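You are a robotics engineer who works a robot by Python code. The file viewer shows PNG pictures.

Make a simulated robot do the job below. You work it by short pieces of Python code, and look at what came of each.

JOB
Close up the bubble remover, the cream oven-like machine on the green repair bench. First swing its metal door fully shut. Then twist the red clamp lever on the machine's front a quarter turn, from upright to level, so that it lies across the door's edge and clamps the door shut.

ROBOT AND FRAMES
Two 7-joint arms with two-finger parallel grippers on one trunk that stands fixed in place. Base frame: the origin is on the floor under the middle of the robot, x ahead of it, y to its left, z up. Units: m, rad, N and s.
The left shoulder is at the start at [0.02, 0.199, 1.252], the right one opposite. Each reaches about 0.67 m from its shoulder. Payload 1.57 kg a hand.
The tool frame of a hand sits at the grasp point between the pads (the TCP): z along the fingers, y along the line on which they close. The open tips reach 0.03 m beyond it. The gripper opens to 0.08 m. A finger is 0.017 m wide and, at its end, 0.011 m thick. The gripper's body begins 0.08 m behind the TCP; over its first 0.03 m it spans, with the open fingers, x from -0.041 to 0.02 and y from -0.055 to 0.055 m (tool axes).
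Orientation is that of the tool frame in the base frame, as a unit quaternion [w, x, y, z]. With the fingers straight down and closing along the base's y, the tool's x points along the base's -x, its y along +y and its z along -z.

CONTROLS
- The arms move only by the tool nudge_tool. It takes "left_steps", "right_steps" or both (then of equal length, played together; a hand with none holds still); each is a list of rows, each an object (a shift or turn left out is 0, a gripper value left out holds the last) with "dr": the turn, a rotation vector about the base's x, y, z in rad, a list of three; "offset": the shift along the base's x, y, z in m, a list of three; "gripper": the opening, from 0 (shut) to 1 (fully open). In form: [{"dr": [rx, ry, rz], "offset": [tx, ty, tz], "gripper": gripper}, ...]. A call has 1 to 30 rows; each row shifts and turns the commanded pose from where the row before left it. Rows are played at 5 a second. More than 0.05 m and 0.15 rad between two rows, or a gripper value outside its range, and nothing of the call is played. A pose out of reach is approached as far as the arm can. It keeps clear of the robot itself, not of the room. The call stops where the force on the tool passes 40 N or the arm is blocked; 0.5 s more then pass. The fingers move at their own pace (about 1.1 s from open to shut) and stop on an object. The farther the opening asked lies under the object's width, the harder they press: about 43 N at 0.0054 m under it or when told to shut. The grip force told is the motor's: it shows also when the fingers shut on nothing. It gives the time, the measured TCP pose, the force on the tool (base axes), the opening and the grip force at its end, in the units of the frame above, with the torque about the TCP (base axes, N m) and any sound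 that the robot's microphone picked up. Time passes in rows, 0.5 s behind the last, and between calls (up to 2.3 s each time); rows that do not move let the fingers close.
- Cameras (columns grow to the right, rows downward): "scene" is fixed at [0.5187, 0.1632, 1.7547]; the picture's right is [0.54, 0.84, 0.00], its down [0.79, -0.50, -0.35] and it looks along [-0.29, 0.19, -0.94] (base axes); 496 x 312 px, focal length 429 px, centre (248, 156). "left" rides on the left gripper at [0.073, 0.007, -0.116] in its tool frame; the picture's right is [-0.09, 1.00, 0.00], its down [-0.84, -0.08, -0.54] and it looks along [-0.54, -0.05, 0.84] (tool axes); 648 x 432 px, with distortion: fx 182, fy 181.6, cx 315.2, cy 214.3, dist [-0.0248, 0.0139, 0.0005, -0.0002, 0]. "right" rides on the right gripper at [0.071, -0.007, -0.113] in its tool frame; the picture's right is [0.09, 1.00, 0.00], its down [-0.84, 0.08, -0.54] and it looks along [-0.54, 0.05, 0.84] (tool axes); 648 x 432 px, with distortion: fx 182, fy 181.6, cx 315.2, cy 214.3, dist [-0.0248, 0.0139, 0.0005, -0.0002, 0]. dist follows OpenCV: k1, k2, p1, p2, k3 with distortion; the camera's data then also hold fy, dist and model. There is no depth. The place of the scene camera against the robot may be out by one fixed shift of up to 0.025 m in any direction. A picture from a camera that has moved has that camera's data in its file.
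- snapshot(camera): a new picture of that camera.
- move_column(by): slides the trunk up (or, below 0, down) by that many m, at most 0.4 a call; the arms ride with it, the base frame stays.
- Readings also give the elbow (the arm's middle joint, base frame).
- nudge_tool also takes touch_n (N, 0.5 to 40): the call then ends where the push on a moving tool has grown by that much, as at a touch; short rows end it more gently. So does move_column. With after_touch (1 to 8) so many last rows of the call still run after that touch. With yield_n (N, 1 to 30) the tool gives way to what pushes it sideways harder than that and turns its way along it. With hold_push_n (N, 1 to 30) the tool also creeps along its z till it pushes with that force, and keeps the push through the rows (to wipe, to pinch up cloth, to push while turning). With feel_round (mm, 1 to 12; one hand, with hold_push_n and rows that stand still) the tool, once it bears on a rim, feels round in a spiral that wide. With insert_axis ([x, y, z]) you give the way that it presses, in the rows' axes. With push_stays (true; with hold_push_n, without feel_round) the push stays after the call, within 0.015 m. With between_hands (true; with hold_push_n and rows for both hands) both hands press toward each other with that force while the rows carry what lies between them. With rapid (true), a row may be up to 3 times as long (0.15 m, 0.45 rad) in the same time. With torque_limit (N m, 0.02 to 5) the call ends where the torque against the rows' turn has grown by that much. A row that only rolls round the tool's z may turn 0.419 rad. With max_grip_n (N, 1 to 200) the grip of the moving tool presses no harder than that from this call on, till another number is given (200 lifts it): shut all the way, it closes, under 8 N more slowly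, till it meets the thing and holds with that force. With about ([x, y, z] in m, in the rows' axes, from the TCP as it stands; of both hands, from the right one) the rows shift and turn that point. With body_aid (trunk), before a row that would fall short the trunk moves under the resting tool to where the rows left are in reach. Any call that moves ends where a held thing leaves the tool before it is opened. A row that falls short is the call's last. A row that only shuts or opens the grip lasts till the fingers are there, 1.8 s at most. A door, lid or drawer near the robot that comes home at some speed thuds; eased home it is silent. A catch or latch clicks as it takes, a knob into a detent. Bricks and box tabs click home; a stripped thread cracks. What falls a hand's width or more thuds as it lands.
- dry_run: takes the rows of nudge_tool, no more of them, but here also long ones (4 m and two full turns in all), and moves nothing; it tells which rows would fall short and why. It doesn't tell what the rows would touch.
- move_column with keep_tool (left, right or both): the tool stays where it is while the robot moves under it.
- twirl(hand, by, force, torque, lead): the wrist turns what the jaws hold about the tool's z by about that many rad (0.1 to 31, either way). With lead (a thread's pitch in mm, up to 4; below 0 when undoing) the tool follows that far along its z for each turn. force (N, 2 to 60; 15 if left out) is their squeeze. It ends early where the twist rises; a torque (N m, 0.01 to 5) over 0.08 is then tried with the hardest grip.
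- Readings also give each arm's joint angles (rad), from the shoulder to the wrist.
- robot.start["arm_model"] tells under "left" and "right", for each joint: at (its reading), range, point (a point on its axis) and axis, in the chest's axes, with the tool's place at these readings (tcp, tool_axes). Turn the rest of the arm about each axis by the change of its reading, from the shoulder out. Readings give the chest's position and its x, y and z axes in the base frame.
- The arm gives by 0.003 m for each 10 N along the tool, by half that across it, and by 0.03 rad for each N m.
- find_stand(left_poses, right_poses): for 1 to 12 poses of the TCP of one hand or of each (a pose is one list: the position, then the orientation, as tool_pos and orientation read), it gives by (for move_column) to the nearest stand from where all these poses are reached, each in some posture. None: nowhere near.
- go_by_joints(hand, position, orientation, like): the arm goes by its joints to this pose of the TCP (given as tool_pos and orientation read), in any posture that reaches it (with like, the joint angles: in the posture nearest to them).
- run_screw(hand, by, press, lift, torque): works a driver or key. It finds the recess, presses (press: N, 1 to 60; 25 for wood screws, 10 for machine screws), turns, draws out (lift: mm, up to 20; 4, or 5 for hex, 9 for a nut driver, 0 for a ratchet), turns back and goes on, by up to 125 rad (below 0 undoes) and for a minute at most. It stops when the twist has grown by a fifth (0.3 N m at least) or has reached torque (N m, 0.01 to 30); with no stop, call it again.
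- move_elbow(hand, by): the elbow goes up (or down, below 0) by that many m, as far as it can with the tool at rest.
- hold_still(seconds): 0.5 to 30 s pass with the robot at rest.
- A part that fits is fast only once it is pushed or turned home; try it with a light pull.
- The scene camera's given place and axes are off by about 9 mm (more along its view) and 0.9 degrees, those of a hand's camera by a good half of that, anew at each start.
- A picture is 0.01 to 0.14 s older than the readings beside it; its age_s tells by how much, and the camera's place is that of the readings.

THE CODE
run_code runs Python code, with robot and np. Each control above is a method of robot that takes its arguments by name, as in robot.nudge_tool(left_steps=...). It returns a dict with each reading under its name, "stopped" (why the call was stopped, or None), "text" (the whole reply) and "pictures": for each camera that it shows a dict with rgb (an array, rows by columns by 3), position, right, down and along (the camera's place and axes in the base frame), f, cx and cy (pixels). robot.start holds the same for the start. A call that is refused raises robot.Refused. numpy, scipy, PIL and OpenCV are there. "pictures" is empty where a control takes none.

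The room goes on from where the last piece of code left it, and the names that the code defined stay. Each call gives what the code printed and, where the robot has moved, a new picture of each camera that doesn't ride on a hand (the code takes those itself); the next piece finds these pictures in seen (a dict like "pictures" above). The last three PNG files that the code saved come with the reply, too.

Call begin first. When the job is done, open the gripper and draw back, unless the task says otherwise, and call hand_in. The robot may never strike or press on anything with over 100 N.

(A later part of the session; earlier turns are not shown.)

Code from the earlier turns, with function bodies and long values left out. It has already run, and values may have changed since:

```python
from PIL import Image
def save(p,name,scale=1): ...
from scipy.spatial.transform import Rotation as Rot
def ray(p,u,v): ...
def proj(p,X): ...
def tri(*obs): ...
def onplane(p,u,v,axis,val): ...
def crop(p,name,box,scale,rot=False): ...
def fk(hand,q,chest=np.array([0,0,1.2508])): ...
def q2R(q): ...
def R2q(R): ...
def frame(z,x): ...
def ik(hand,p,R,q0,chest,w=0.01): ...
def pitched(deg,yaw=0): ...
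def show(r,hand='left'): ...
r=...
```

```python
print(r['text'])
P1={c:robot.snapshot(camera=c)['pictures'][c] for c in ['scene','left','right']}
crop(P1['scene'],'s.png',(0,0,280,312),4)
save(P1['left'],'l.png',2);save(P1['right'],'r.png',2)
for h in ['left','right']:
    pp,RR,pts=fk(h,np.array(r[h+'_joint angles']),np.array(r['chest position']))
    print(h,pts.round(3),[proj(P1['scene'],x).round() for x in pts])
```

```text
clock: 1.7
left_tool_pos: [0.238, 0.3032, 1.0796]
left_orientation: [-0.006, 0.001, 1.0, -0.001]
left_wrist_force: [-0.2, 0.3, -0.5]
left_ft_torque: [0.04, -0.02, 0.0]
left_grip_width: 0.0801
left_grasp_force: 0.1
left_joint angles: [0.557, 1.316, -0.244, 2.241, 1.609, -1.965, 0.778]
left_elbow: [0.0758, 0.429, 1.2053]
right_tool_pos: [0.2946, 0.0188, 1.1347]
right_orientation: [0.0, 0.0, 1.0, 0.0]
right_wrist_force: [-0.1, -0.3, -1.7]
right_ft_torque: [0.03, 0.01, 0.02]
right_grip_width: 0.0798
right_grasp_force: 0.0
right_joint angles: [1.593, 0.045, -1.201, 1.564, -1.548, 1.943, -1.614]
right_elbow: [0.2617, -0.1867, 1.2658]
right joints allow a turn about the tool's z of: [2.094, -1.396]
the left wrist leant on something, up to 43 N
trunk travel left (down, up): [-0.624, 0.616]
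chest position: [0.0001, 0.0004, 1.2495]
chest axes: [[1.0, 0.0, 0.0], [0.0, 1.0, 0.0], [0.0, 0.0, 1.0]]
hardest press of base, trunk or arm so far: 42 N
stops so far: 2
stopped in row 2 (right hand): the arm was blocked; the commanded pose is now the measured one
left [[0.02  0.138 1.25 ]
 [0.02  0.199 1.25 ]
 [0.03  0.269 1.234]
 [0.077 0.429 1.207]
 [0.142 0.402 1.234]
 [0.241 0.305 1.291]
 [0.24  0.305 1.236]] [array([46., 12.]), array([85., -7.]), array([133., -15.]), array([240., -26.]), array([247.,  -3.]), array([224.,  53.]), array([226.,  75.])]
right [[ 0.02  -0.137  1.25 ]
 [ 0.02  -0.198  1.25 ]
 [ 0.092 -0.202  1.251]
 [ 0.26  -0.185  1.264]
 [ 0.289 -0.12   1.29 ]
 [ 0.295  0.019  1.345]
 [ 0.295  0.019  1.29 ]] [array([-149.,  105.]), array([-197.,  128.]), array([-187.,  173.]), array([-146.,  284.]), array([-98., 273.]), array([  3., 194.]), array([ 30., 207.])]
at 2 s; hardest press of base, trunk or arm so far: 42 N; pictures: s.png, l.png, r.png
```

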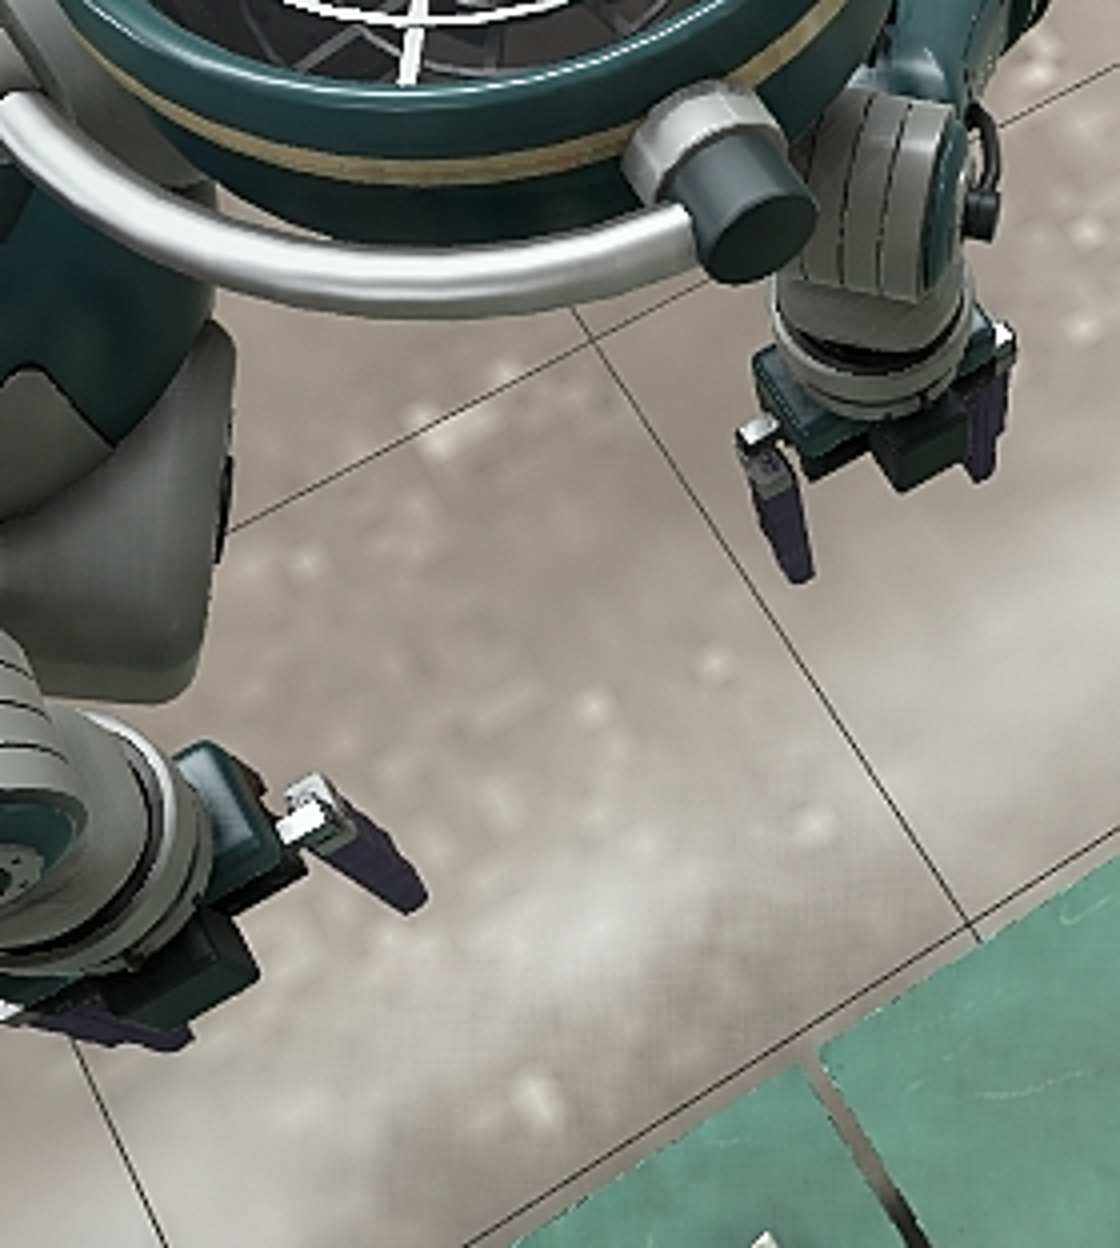

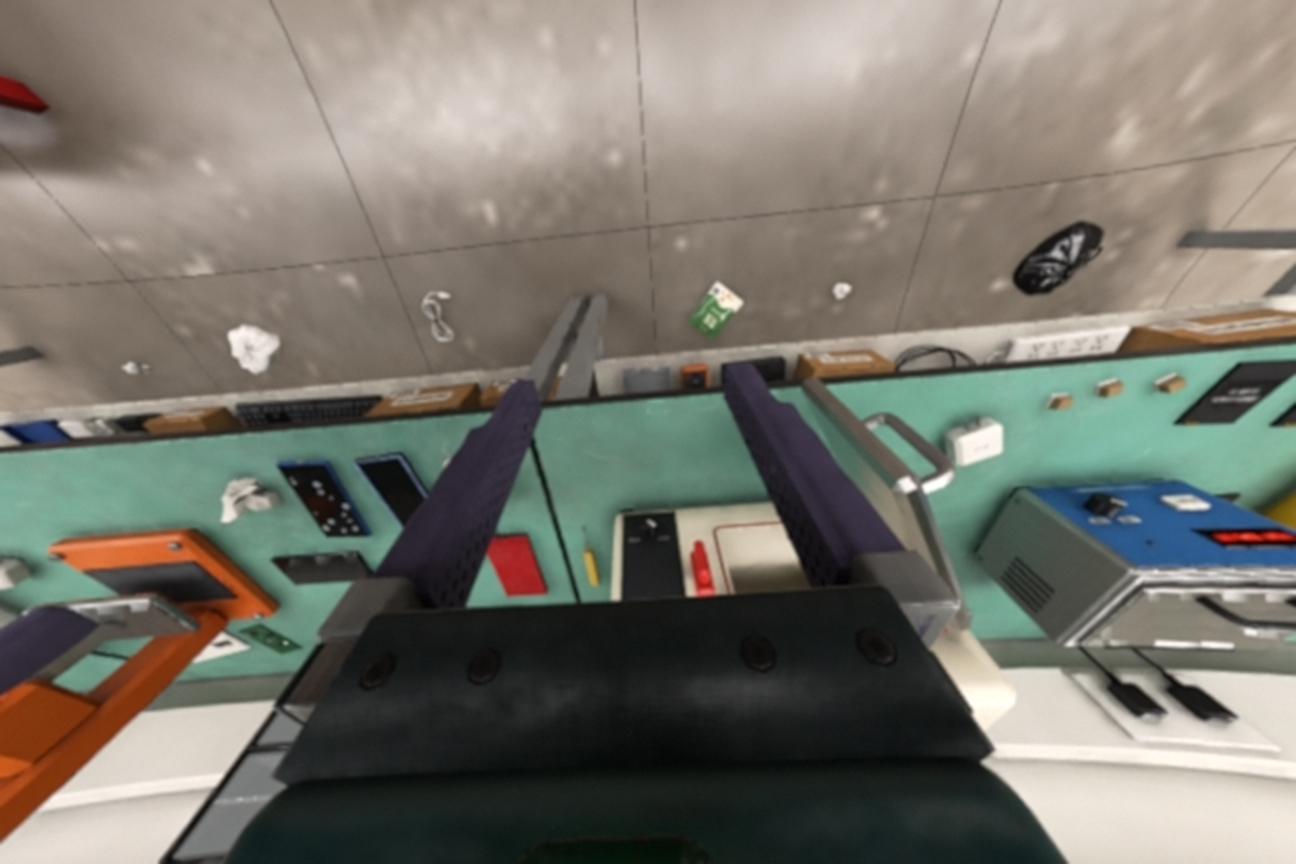

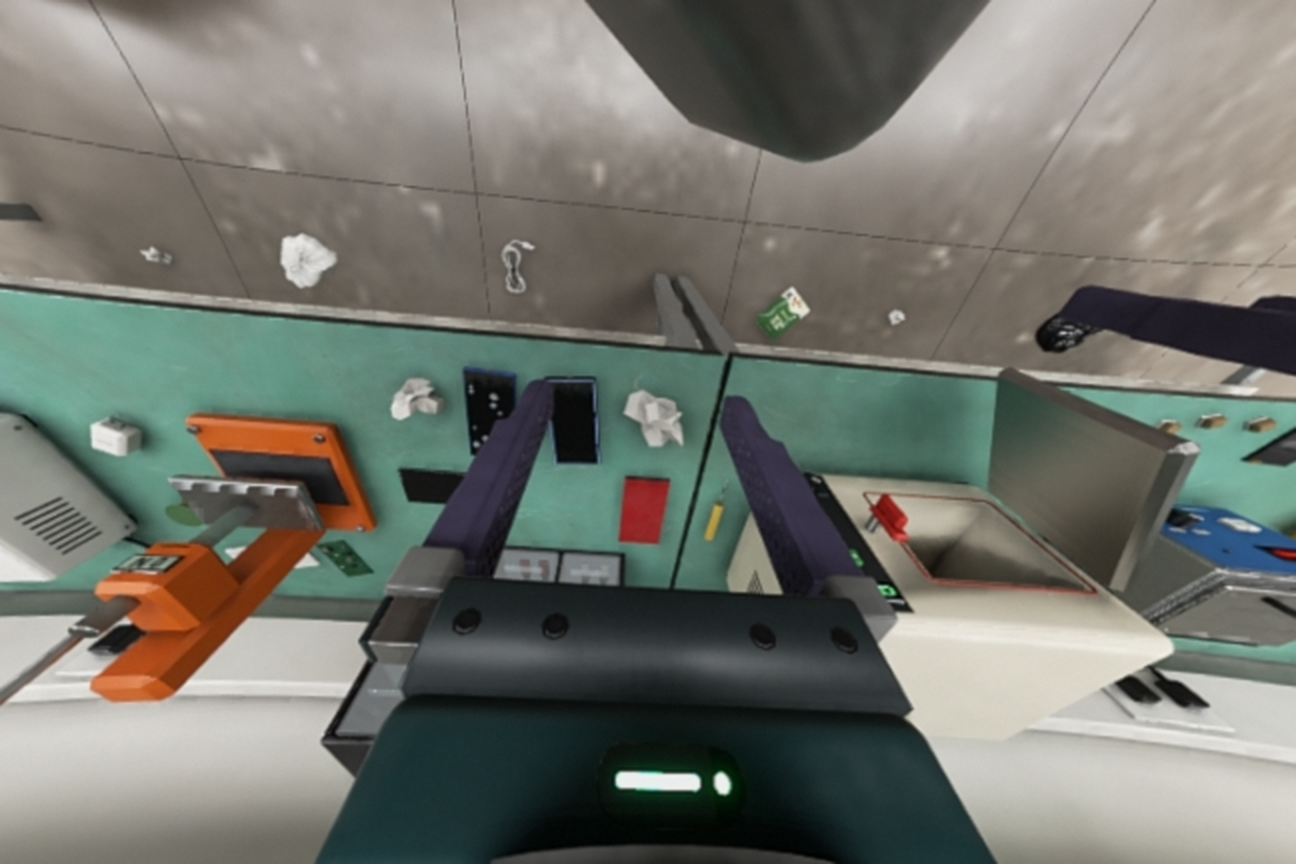

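```python
rows=[{'offset':[0.003,0.004,-0.006]}]*6
print(robot.dry_run(left_steps=rows)['text'])
r=robot.nudge_tool(left_steps=rows);print(r['text'])
```

```text
every row is in reach
clock: 3.3
left_tool_pos: [0.2567, 0.3294, 1.0443]
left_orientation: [-0.006, 0.0, 1.0, -0.002]
left_wrist_force: [0.9, 0.0, 0.0]
left_ft_torque: [0.0, -0.01, 0.05]
left_grip_width: 0.0801
left_grasp_force: 0.0
left_joint angles: [0.415, 1.354, -0.286, 2.119, 1.478, -1.796, 0.611]
left_elbow: [0.0652, 0.4326, 1.2096]
right_tool_pos: [0.2947, 0.0187, 1.1347]
right_orientation: [0.0, 0.0, 1.0, 0.0]
right_wrist_force: [0.1, 0.1, -0.1]
right_ft_torque: [-0.01, 0.04, 0.0]
right_grip_width: 0.0798
right_grasp_force: 0.1
right_joint angles: [1.587, 0.047, -1.206, 1.571, -1.555, 1.937, -1.613]
right_elbow: [0.2612, -0.1849, 1.2676]
left joints allow a turn about the tool's z of: [3.491, -2.269]
the left wrist leant on something, up to 5 N
trunk travel left (down, up): [-0.624, 0.616]
chest position: [-0.0004, -0.0003, 1.2526]
chest axes: [[1.0, 0.0, 0.0], [0.0, 1.0, 0.0], [0.0, 0.0, 1.0]]
hardest press of base, trunk or arm so far: 42 N
stops so far: 2
at 3 s; hardest press of base, trunk or arm so far: 42 N; pictures: scene
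```

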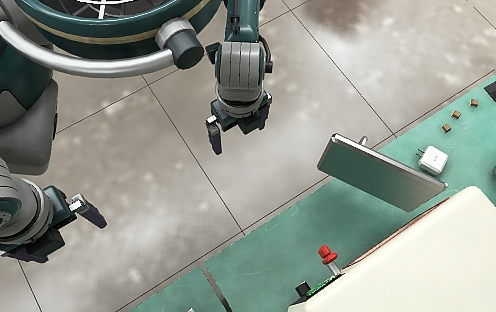

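```python
def show(r,hand='left'):
    print('stopped:',r['stopped'],'| pos',np.round(r[hand+'_tool_pos'],4),'quat',r[hand+'_orientation'],'F',r[hand+'_wrist_force'],'T',r[hand+'_ft_torque'],'w',r[hand+'_grip_width'],'gf',r[hand+'_grasp_force'],'\n q',r[hand+'_joint angles'],'elbow',r[hand+'_elbow'],'chest',r['chest position'])
    for l in r['text'].split('\n'):
        if not l.startswith(('left_','right_','clock','chest','trunk travel','stops so','hardest')): print('  >>',l)
r=robot.nudge_tool(right_steps=[{'offset':[0.002,-0.008,-0.010]}]*7);show(r,'right')
if r['stopped'] is None and 'leant' not in r['text']:
    r=robot.move_column(by=0.10);show(r)
ch=np.array(r['chest position'])
tp=np.array([0.33,0.34,1.10]);TR=pitched(20)
qt,e=ik('left',tp,TR,np.array([0.5,1.4,-1.2,2.0,-1.3,-1.2,-0.6]),ch)
print(qt.round(2),e)
qL=np.array(r['left_joint angles'])
for s in np.linspace(0,1,11):
    pp,RR,pts=fk('left',qL+(qt-qL)*s,ch)
    print(round(s,1),pp.round(3),'wrist',pts[5].round(3),'elbow',pts[3].round(3))
```

```text
stopped: None | pos [ 0.3089 -0.0374  1.0643] quat [0.0, 0.0, 1.0, 0.0] F [0.8, 0.0, -0.3] T [-0.02, 0.0, -0.04] w 0.0798 gf 0.1 
 q [1.562, 0.328, -1.449, 1.772, -1.555, 1.688, -1.698] elbow [0.2585, -0.2505, 1.2482] chest [-0.0, 0.0005, 1.247]
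  >> right joints allow a turn about the tool's z of: [4.712, -1.222]
stopped: None | pos [0.2559 0.328  1.1439] quat [-0.005, 0.0, 1.0, -0.002] F [0.0, -0.6, 0.5] T [-0.03, 0.04, 0.01] w 0.0801 gf 0.0 
 q [0.454, 1.377, -0.33, 2.121, 1.497, -1.778, 0.616] elbow [0.0655, 0.4331, 1.3126] chest [-0.0004, 0.0006, 1.3492]
[ 0.33  1.63 -1.34  2.22 -0.95 -0.86 -0.82] 8.085004699823981e-05
0.0 [0.256 0.328 1.143] wrist [0.258 0.329 1.353] elbow [0.066 0.433 1.311]
0.1 [0.277 0.362 1.125] wrist [0.257 0.326 1.331] elbow [0.063 0.434 1.313]
0.2 [0.295 0.394 1.115] wrist [0.253 0.324 1.309] elbow [0.06  0.434 1.316]
0.3 [0.313 0.421 1.113] wrist [0.246 0.323 1.287] elbow [0.057 0.435 1.318]
0.4 [0.329 0.44  1.116] wrist [0.237 0.324 1.265] elbow [0.053 0.436 1.321]
0.5 [0.343 0.447 1.122] wrist [0.225 0.325 1.245] elbow [0.049 0.437 1.323]
0.6 [0.354 0.443 1.127] wrist [0.21  0.327 1.226] elbow [0.045 0.438 1.326]
0.7 [0.36  0.428 1.128] wrist [0.194 0.33  1.21 ] elbow [0.041 0.438 1.33 ]
0.8 [0.36  0.404 1.124] wrist [0.175 0.333 1.195] elbow [0.037 0.439 1.333]
0.9 [0.35  0.374 1.115] wrist [0.155 0.336 1.182] elbow [0.033 0.439 1.337]
1.0 [0.33 0.34 1.1 ] wrist [0.133 0.34  1.172] elbow [0.029 0.44  1.341]
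at 7 s; hardest press of base, trunk or arm so far: 42 N; pictures: scene
```

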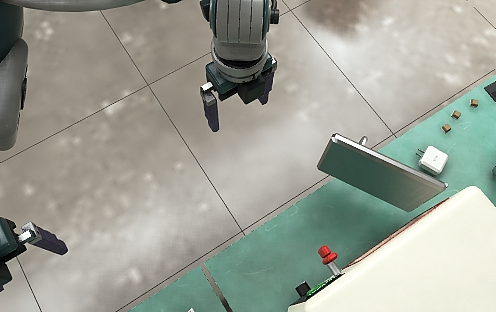

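```python
tp=np.array([0.34,0.34,1.11]);TR=pitched(20)
qt,e=ik('left',tp,TR,np.array([0.0,1.2,-0.8,2.2,-1.0,-0.6,-0.8]),ch)
print(qt.round(2),e)
for s in np.linspace(0,1,6):
    pp,RR,pts=fk('left',qL+(qt-qL)*s,ch)
    print(round(s,1),pp.round(3),'wrist',pts[5].round(3),'elbow',pts[3].round(3))
r=robot.go_by_joints(hand='left',position=tp.tolist(),orientation=R2q(TR),like=qt.tolist());show(r)
A1=robot.snapshot(camera='left')['pictures']['left']
def savel(p,name,scale=2):
    im=Image.fromarray(p['rgb']);im=im.resize((im.width*scale,im.height*scale),Image.BICUBIC);im.save(name)
savel(A1,'l.png')
```

```text
[-0.06  1.66 -0.92  2.23 -0.89 -0.85 -0.82] 3.780215624070925e-05
0.0 [0.256 0.328 1.143] wrist [0.258 0.329 1.353] elbow [0.066 0.433 1.311]
0.2 [0.293 0.395 1.116] wrist [0.251 0.327 1.31 ] elbow [0.057 0.435 1.316]
0.4 [0.326 0.442 1.119] wrist [0.235 0.327 1.27 ] elbow [0.049 0.437 1.323]
0.6 [0.353 0.447 1.132] wrist [0.211 0.33  1.233] elbow [0.043 0.438 1.33 ]
0.8 [0.363 0.407 1.133] wrist [0.18  0.334 1.204] elbow [0.038 0.439 1.339]
1.0 [0.34 0.34 1.11] wrist [0.143 0.34  1.182] elbow [0.036 0.44  1.349]
stopped: None | pos [0.34   0.3397 1.1102] quat [-0.001, 0.82, 0.001, 0.573] F [-0.8, 0.0, 0.4] T [0.04, -0.01, 0.01] w 0.0801 gf 0.0 
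 q [-0.094, 1.662, -0.887, 2.225, -0.89, -0.86, -0.817] elbow [0.0345, 0.4389, 1.3491] chest [-0.0004, 0.0006, 1.3492]
at 11 s; hardest press of base, trunk or arm so far: 42 N; pictures: scene, l.png
```

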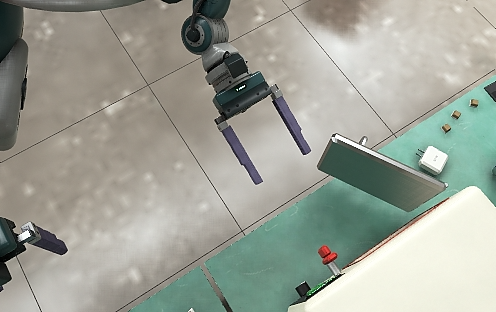

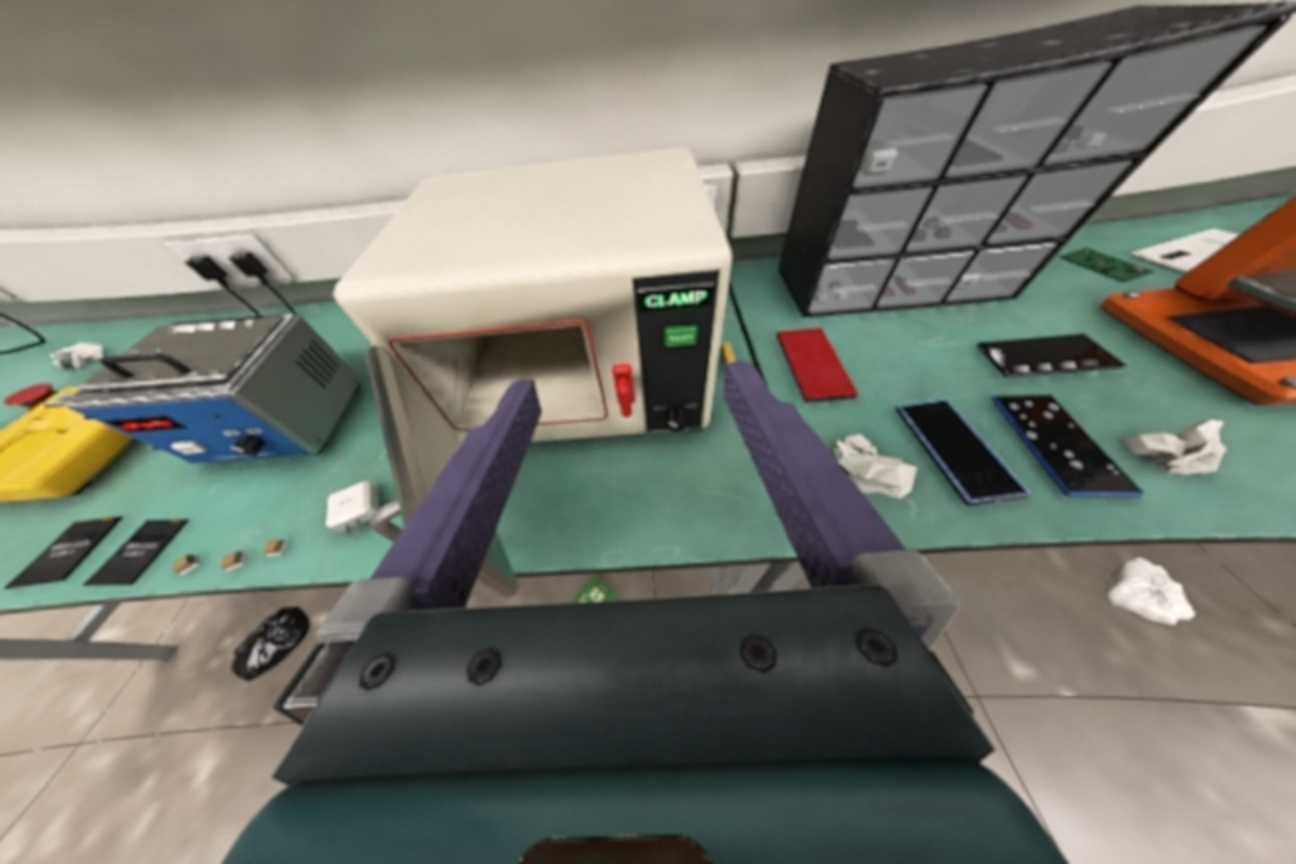

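```python
last=r
def pose(r,hand='left'): return np.array(r[hand+'_tool_pos']),q2R(r[hand+'_orientation'])
def rows_to(p0,R0,p1,R1,step=0.02,rstep=0.08,grip=None):
    dp=np.array(p1)-p0;dr=Rot.from_matrix(R1@R0.T).as_rotvec()
    n=int(max(1,np.ceil(np.linalg.norm(dp)/step),np.ceil(np.linalg.norm(dr)/rstep)))
    rows=[{'offset':(dp/n).tolist(),'dr':(dr/n).tolist()} for _ in range(n)]
    if grip is not None: rows[0]['gripper']=grip
    return rows
def go(p1,R1=None,hand='left',step=0.02,rstep=0.08,grip=None,**kw):
    global last
    p0,R0=pose(last,hand)
    if R1 is None:R1=R0
    rows=rows_to(p0,R0,p1,R1,step,rstep,grip)
    d=robot.dry_run(**{hand+'_steps':rows})['text']
    if 'every row is in reach' not in d:
        print('DRY:',d);raise RuntimeError('not in reach')
    last=robot.nudge_tool(**{hand+'_steps':rows},**kw);show(last,hand);return last
def snap(c='left'): return robot.snapshot(camera=c)['pictures'][c]
last=robot.move_column(by=-0.10);show(last)
go([0.41,0.33,0.96],pitched(5))
A2=snap();savel(A2,'l.png')
```

```text
stopped: None | pos [0.3396 0.3401 1.0102] quat [-0.002, 0.819, 0.002, 0.573] F [-0.2, -0.5, -0.7] T [-0.04, 0.02, 0.03] w 0.0801 gf 0.0 
 q [-0.052, 1.663, -0.922, 2.229, -0.888, -0.855, -0.82] elbow [0.0349, 0.4376, 1.2501] chest [-0.0, -0.0007, 1.2502]
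stopped: None | pos [0.4119 0.3318 0.9607] quat [0.0, 0.737, -0.002, 0.676] F [-0.7, 0.1, -0.6] T [0.03, 0.02, -0.01] w 0.0801 gf 0.1 
 q [0.087, 1.089, -0.881, 1.639, -1.382, -0.74, -0.663] elbow [0.0489, 0.4001, 1.1222] chest [-0.0, -0.0006, 1.2502]
  >> left joints allow a turn about the tool's z of: [2.269, -3.665]
at 14 s; hardest press of base, trunk or arm so far: 42 N; pictures: scene, l.png
```

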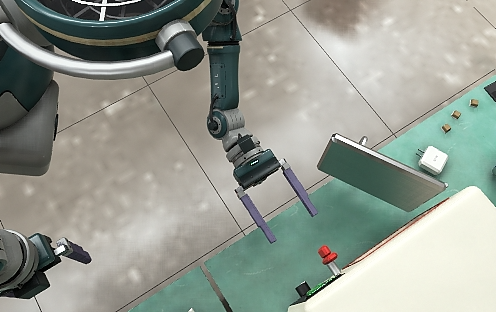

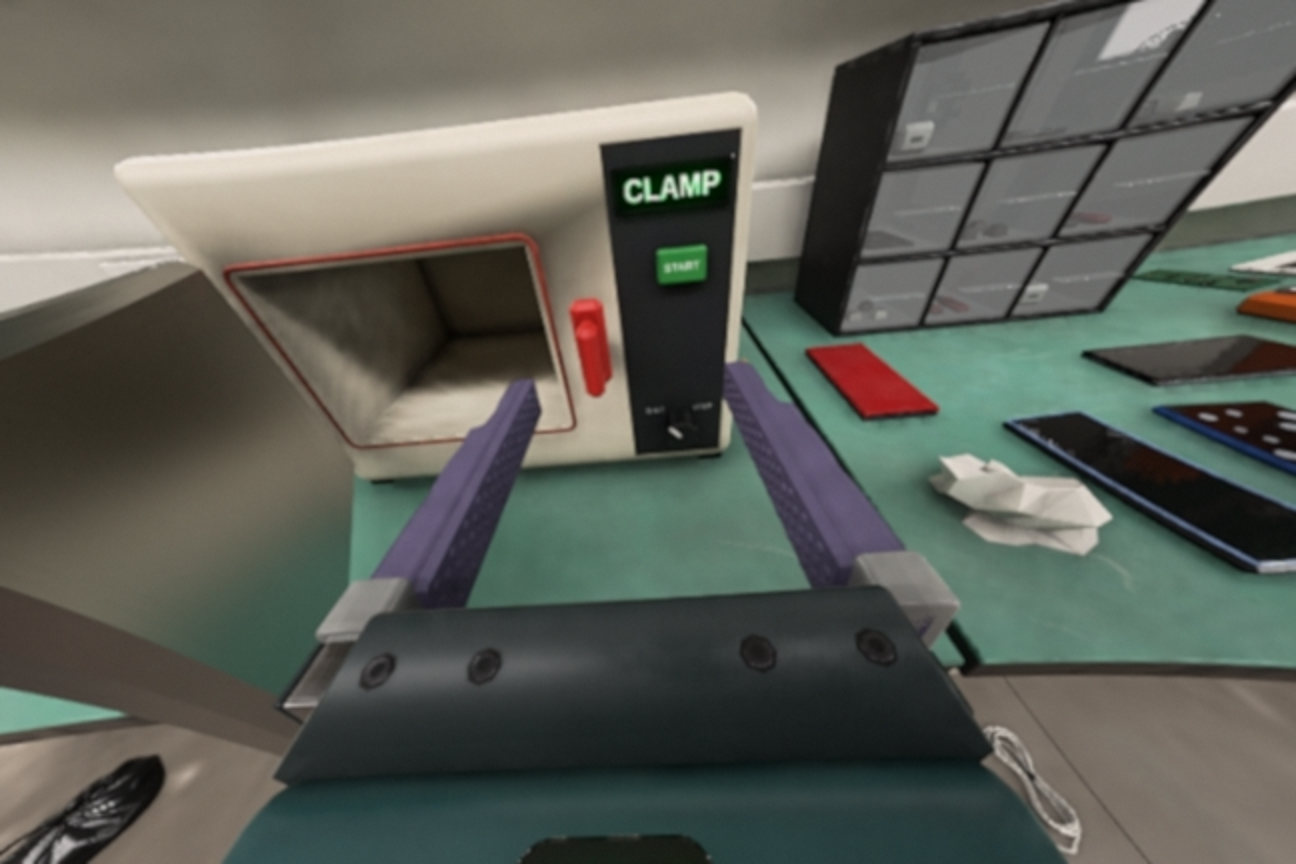

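```python
crop(A2,'a2.png',(250,110,370,240),8)
go([0.43,0.26,0.91],pitched(0,10))
A3=snap();savel(A3,'l.png')
u,v=proj(A3,[0.51,0.348,0.943]);print(u,v)
crop(A3,'a3.png',(int(u)-60,int(v)-60,int(u)+60,int(v)+60),8)
```

```text
stopped: None | pos [0.428  0.2568 0.9096] quat [-0.061, 0.704, 0.062, 0.705] F [-0.7, -0.3, -0.8] T [0.02, 0.0, -0.04] w 0.0801 gf 0.1 
 q [0.175, 0.586, -0.927, 1.314, -1.457, -0.948, -0.859] elbow [0.0712, 0.3121, 1.0459] chest [-0.0, -0.0007, 1.2502]
  >> left joints allow a turn about the tool's z of: [2.094, -3.84]
245.40807243047365 146.28420149094862
at 15 s; hardest press of base, trunk or arm so far: 42 N; pictures: scene, a2.png, l.png, a3.png
```

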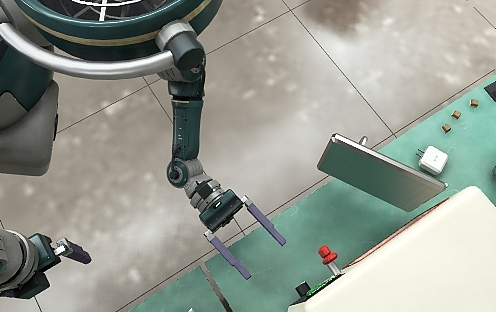

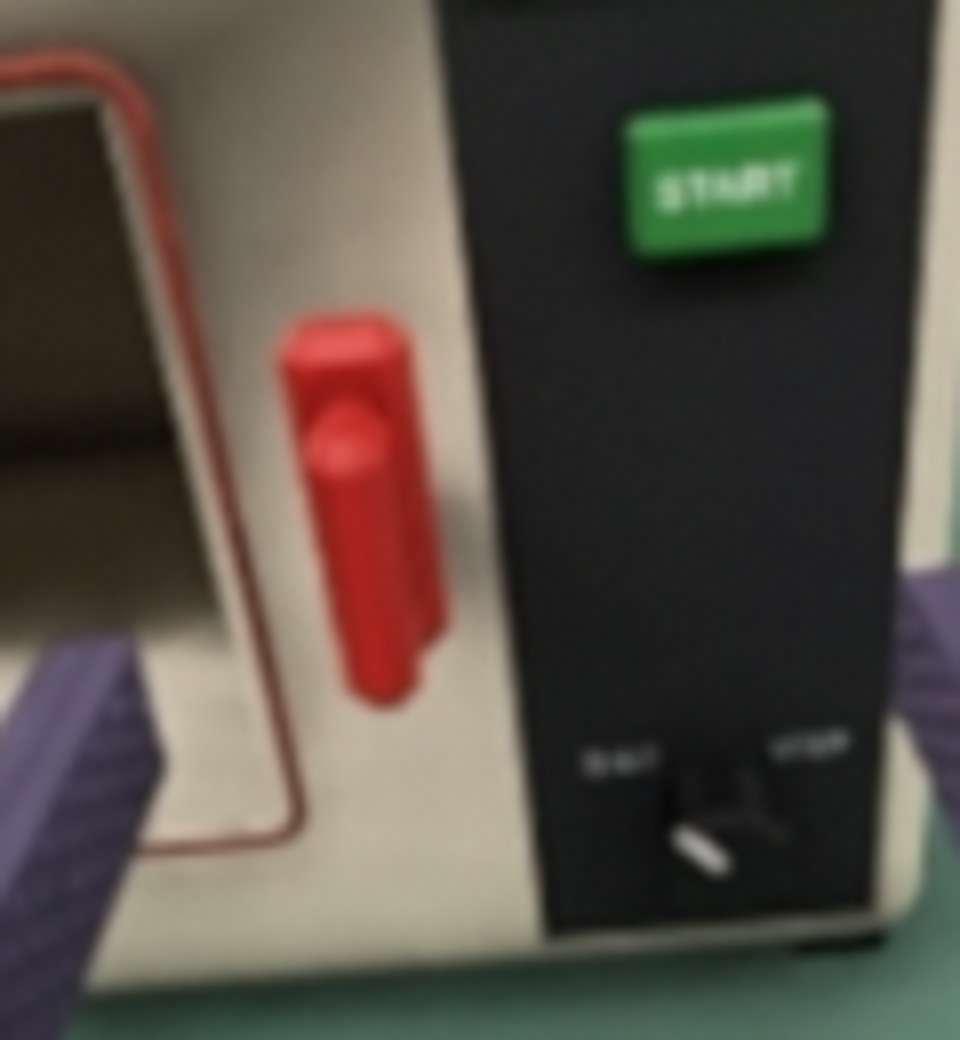

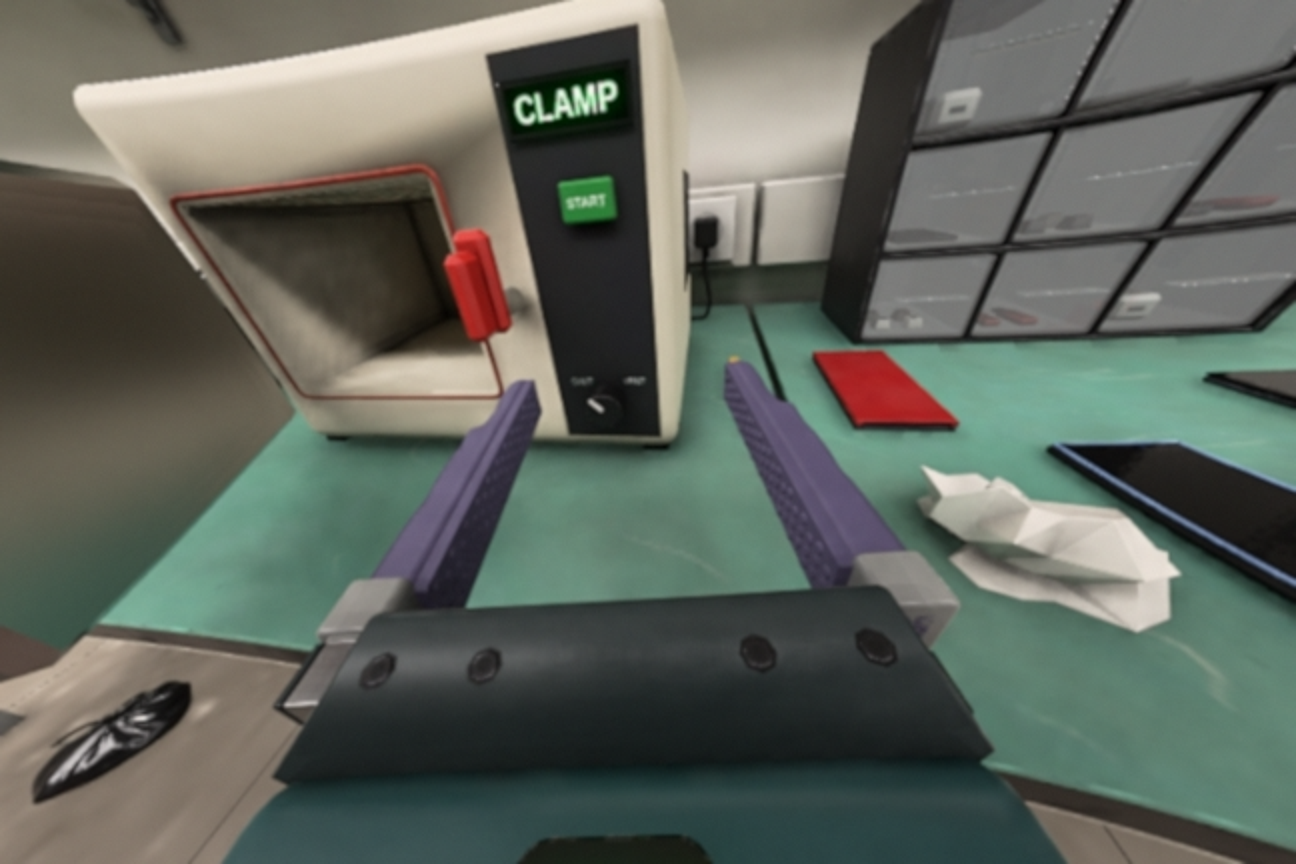

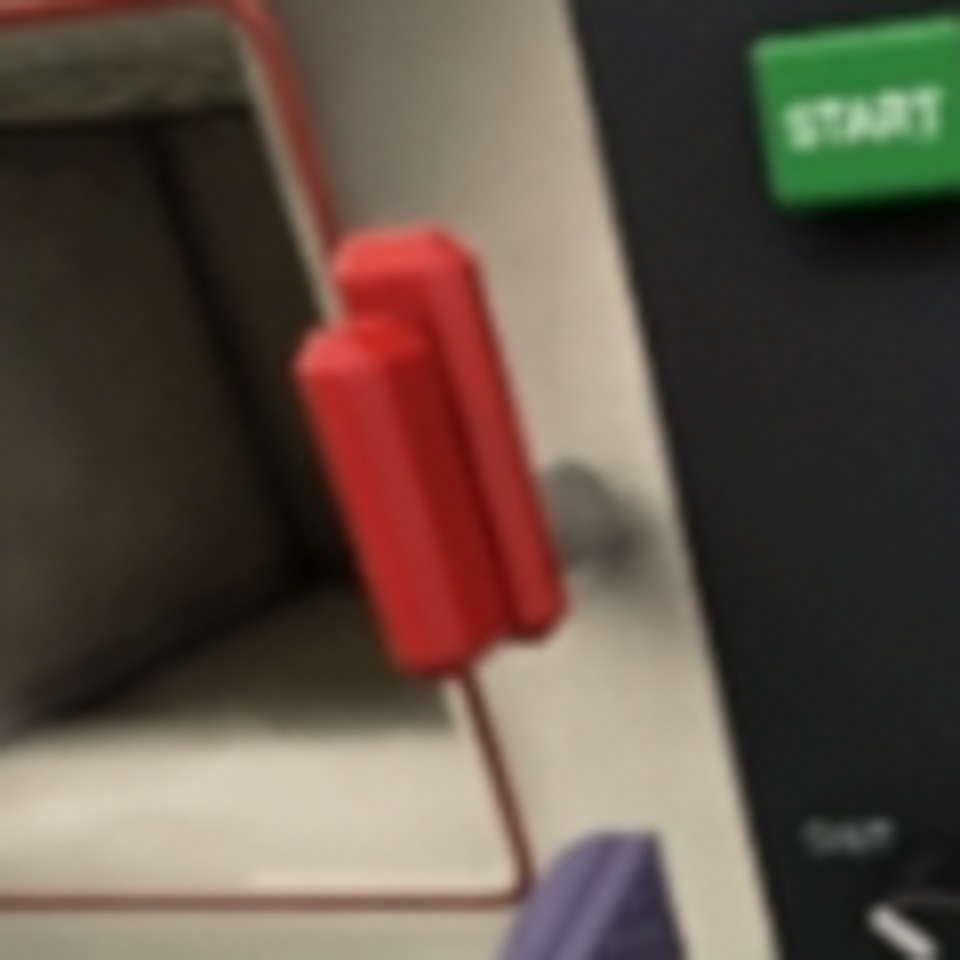

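```python
def t2(*o): return tri(*[(p,u/2-.5,v/2-.5) for p,u,v in o])
F={'gTL':[(392,341),(227,271),(174,201)],'gTR':[(588,321),(532,238),(431,168)],'gBR':[(607,417),(575,428),(501,396)],'gBL':[(460,430),(355,446),(305,398)],
'pTL':[(633,279),(600,145),(486,56)],'pTR':[(720,271),(741,128),(638,25)],'pBL':[(647,432),(636,454),(569,435)],'pBR':[(701,428),(719,449),(659,436)],'start':[(681,337),(682,266),(586,202)]}
for k,v in F.items(): print(k,t2(*[(p,a,b) for p,(a,b) in zip([A1,A2,A3],v)]))
def c2(u,v): return (A2,250+u/8-.5,110+v/8-.5)
def c3(u,v): return (A3,185+u/8-.5,86+v/8-.5)
print('rib top',tri(c2(342,465),c3(325,372)))
print('rib bot',tri(c2(382,700),c3(420,668)))
print('bar top',tri(c2(342,362),c3(382,272)))
print('bar bot right',tri(c2(440,635),c3(545,632)))
for x in [0.545,0.55,0.555]: print('shaft',onplane(*c3(580,515),0,x))
RR1=snap('right');u,v=proj(RR1,[0.51,0.348,0.943]);print(u,v)
crop(RR1,'rr.png',(int(u)-40,int(v)-40,int(u)+40,int(v)+40),10,True)
```

```text
gTL (array([0.5484, 0.5819, 1.0066]), array([0.0005, 0.0012, 0.001 ]))
gTR (array([0.5486, 0.3857, 1.0071]), array([0.0015, 0.0002, 0.0013]))
gBR (array([0.5505, 0.388 , 0.8584]), array([0.0013, 0.0007, 0.0018]))
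gBL (array([0.5483, 0.5832, 0.8589]), array([0.0015, 0.0029, 0.0024]))
pTL (array([0.5486, 0.3382, 1.0469]), array([0.0002, 0.0008, 0.0007]))
pTR (array([0.549 , 0.2631, 1.0468]), array([0.0005, 0.0009, 0.0006]))
pBL (array([0.55  , 0.3384, 0.8224]), array([0.0007, 0.0017, 0.0014]))
pBR (array([0.5496, 0.2645, 0.8224]), array([0.0006, 0.0008, 0.0004]))
start (array([0.5447, 0.296 , 0.9822]), array([0.0003, 0.0007, 0.0009]))
rib top (array([0.4959, 0.3565, 0.9619]), array([0.0013, 0.0013]))
rib bot (array([0.4959, 0.3569, 0.923 ]), array([0.0011, 0.0011]))
bar top (array([0.5139, 0.3564, 0.9709]), array([0.0006, 0.0006]))
bar bot right (array([0.5176, 0.3489, 0.921 ]), array([0.0014, 0.0014]))
shaft [0.545  0.354  0.9307]
shaft [0.55   0.3566 0.9296]
shaft [0.555  0.3593 0.9285]
495.97612208912966 279.30044872417466
at 15 s; hardest press of base, trunk or arm so far: 42 N; pictures: rr.png
```

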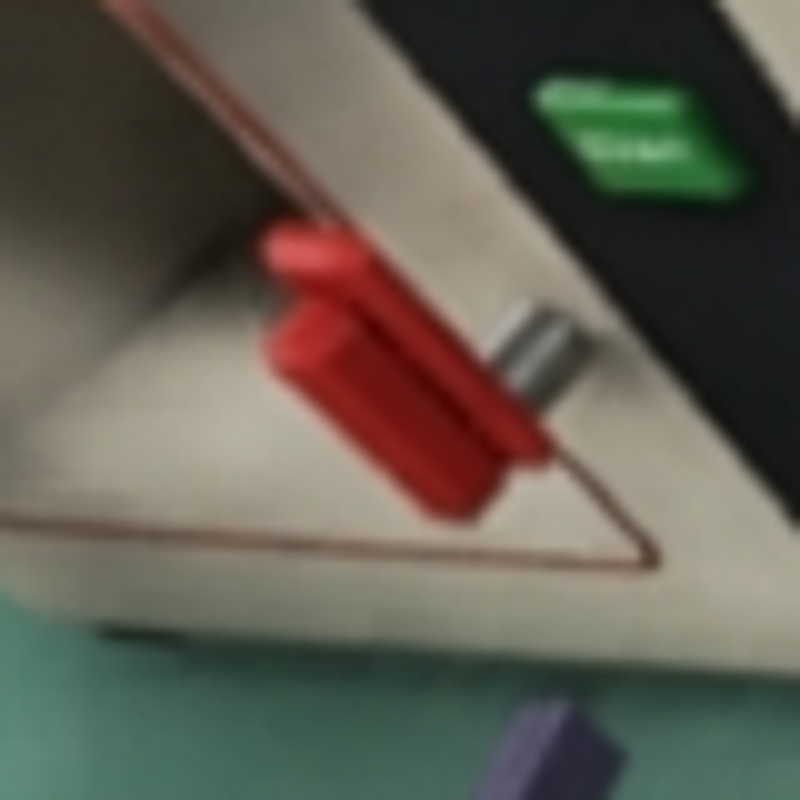

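```python
go([0.38,0.32,0.99],pitched(10,0))
last=robot.move_column(by=0.08);show(last)
go([0.33,0.40,1.09],pitched(25,15))
A4=snap();savel(A4,'a4.png')
go([0.32,0.54,1.09],pitched(25,15))
A5=snap();savel(A5,'a5.png')
```

```text
stopped: None | pos [0.3803 0.3218 0.9909] quat [0.0, 0.766, 0.0, 0.643] F [0.4, -0.4, -0.6] T [0.01, -0.01, -0.01] w 0.0801 gf 0.1 
 q [-0.075, 1.288, -0.78, 1.974, -1.091, -0.791, -0.897] elbow [0.0326, 0.4242, 1.1632] chest [-0.0, -0.0007, 1.2502]
  >> left joints allow a turn about the tool's z of: [2.094, -6.283]
stopped: None | pos [0.3806 0.3218 1.0686] quat [0.0, 0.766, -0.001, 0.642] F [-0.7, -0.4, 0.2] T [0.04, -0.01, 0.05] w 0.0801 gf 0.1 
 q [-0.049, 1.297, -0.812, 1.976, -1.087, -0.799, -0.892] elbow [0.0339, 0.4249, 1.2459] chest [-0.0, -0.0002, 1.3285]
stopped: None | pos [0.329  0.4    1.0908] quat [-0.07, 0.836, 0.112, 0.532] F [-0.1, 0.0, -0.6] T [-0.01, 0.01, 0.01] w 0.0801 gf 0.0 
 q [-0.124, 1.77, -0.838, 2.246, -0.579, -0.951, -0.815] elbow [0.0408, 0.435, 1.3538] chest [-0.0, -0.0002, 1.3285]
  >> left joints allow a turn about the tool's z of: [1.222, -3.84]
stopped: None | pos [0.3217 0.5395 1.0899] quat [-0.07, 0.837, 0.111, 0.532] F [-0.9, 0.3, -0.2] T [-0.03, -0.01, 0.02] w 0.0801 gf 0.1 
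 q [0.124, 1.81, -1.166, 1.665, -1.239, -0.588, -0.014] elbow [0.0235, 0.4379, 1.3657] chest [-0.0006, 0.0011, 1.3288]
  >> left joints allow a turn about the tool's z of: [1.92, -2.967]
at 23 s; hardest press of base, trunk or arm so far: 42 N; pictures: scene, a4.png, a5.png
```

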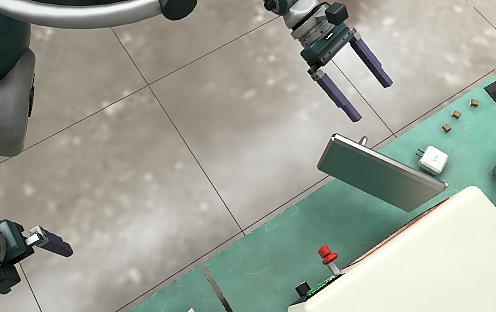

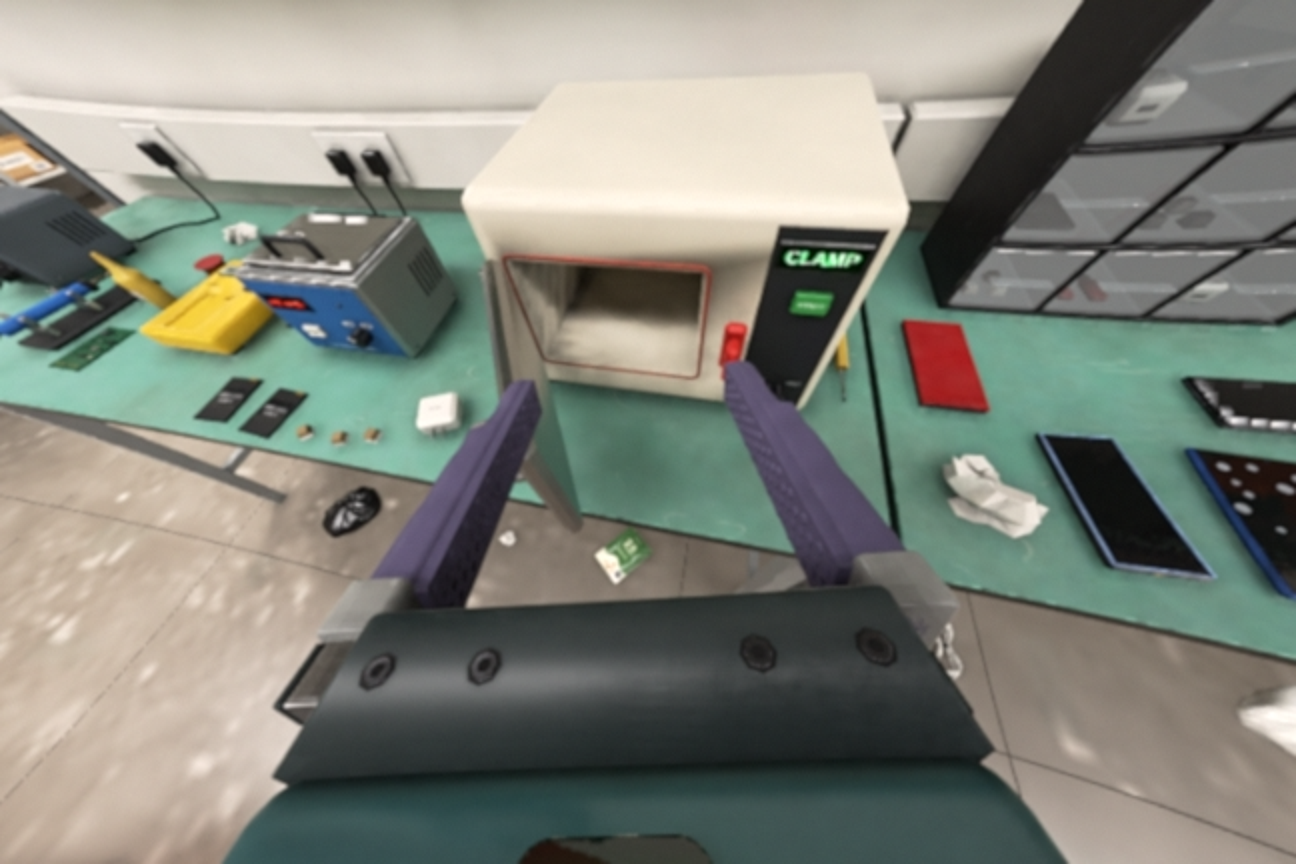

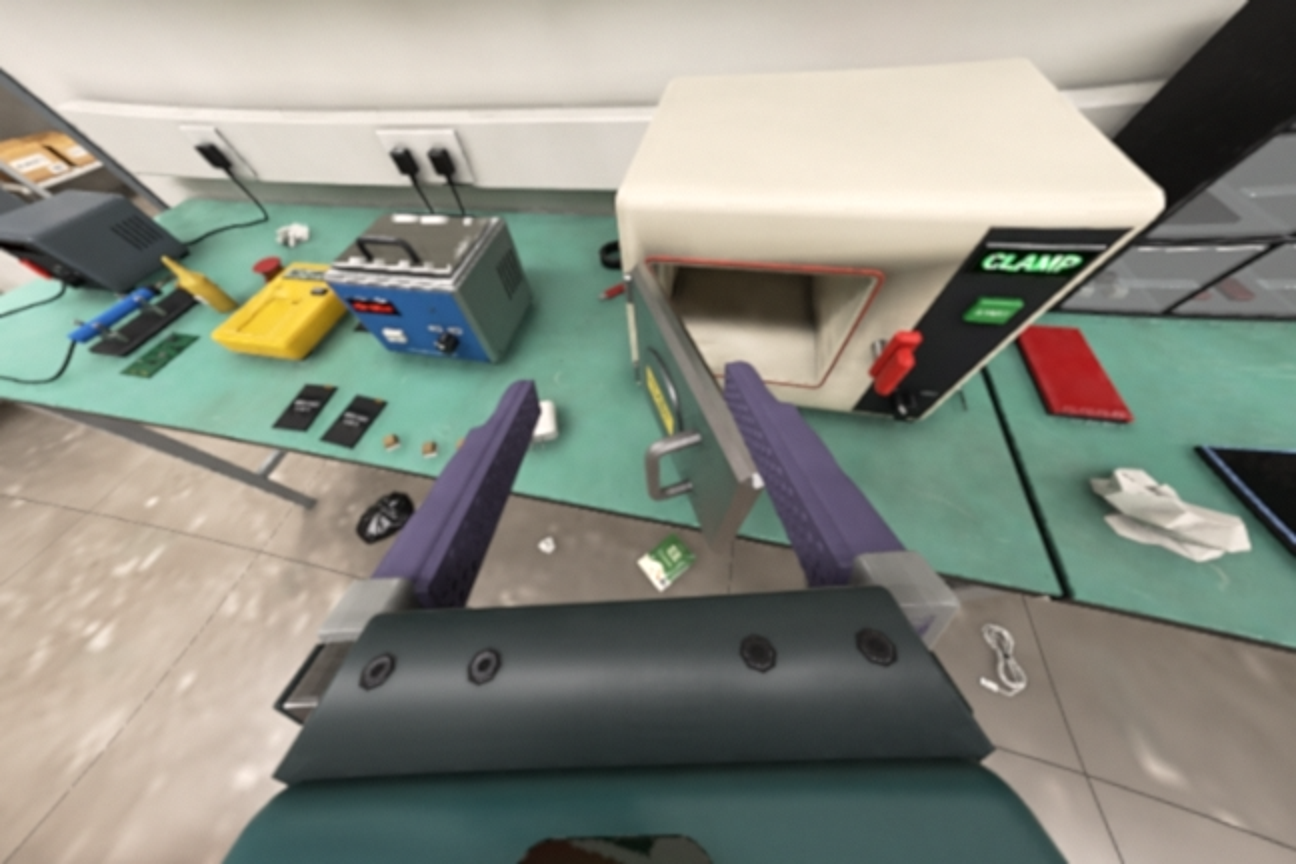

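```python
crop(A5,'a5.png',(290,120,410,290),6)
go([0.31,0.63,1.07],pitched(20,10))
last=robot.move_column(by=-0.07);show(last)
A6=snap();savel(A6,'a6.png')
u,v=proj(A6,[0.42,0.54,0.94]);print(u,v)
o6=(int(u)-80,int(v)-80)
crop(A6,'a6c.png',(o6[0],o6[1],o6[0]+180,o6[1]+180),6);print(o6)
```

```text
stopped: None | pos [0.3091 0.6305 1.0705] quat [-0.05, 0.815, 0.069, 0.574] F [-0.4, 0.5, 1.2] T [-0.03, 0.0, -0.03] w 0.0801 gf 0.0 
 q [0.159, 1.405, -1.124, 0.693, -2.222, -0.827, 0.929] elbow [0.0391, 0.4327, 1.2676] chest [-0.0006, 0.0012, 1.3288]
  >> left joints allow a turn about the tool's z of: [4.014, -2.094]
stopped: None | pos [0.3093 0.6304 1.0003] quat [-0.051, 0.815, 0.069, 0.573] F [-0.1, -0.9, -0.3] T [0.0, 0.02, -0.04] w 0.0801 gf 0.0 
 q [0.215, 1.414, -1.215, 0.703, -2.173, -0.833, 0.908] elbow [0.0438, 0.4281, 1.2038] chest [-0.0007, 0.0001, 1.2589]
399.4552540621514 178.1578650585339
(319, 98)
at 26 s; hardest press of base, trunk or arm so far: 42 N; pictures: scene, a5.png, a6.png, a6c.png
```

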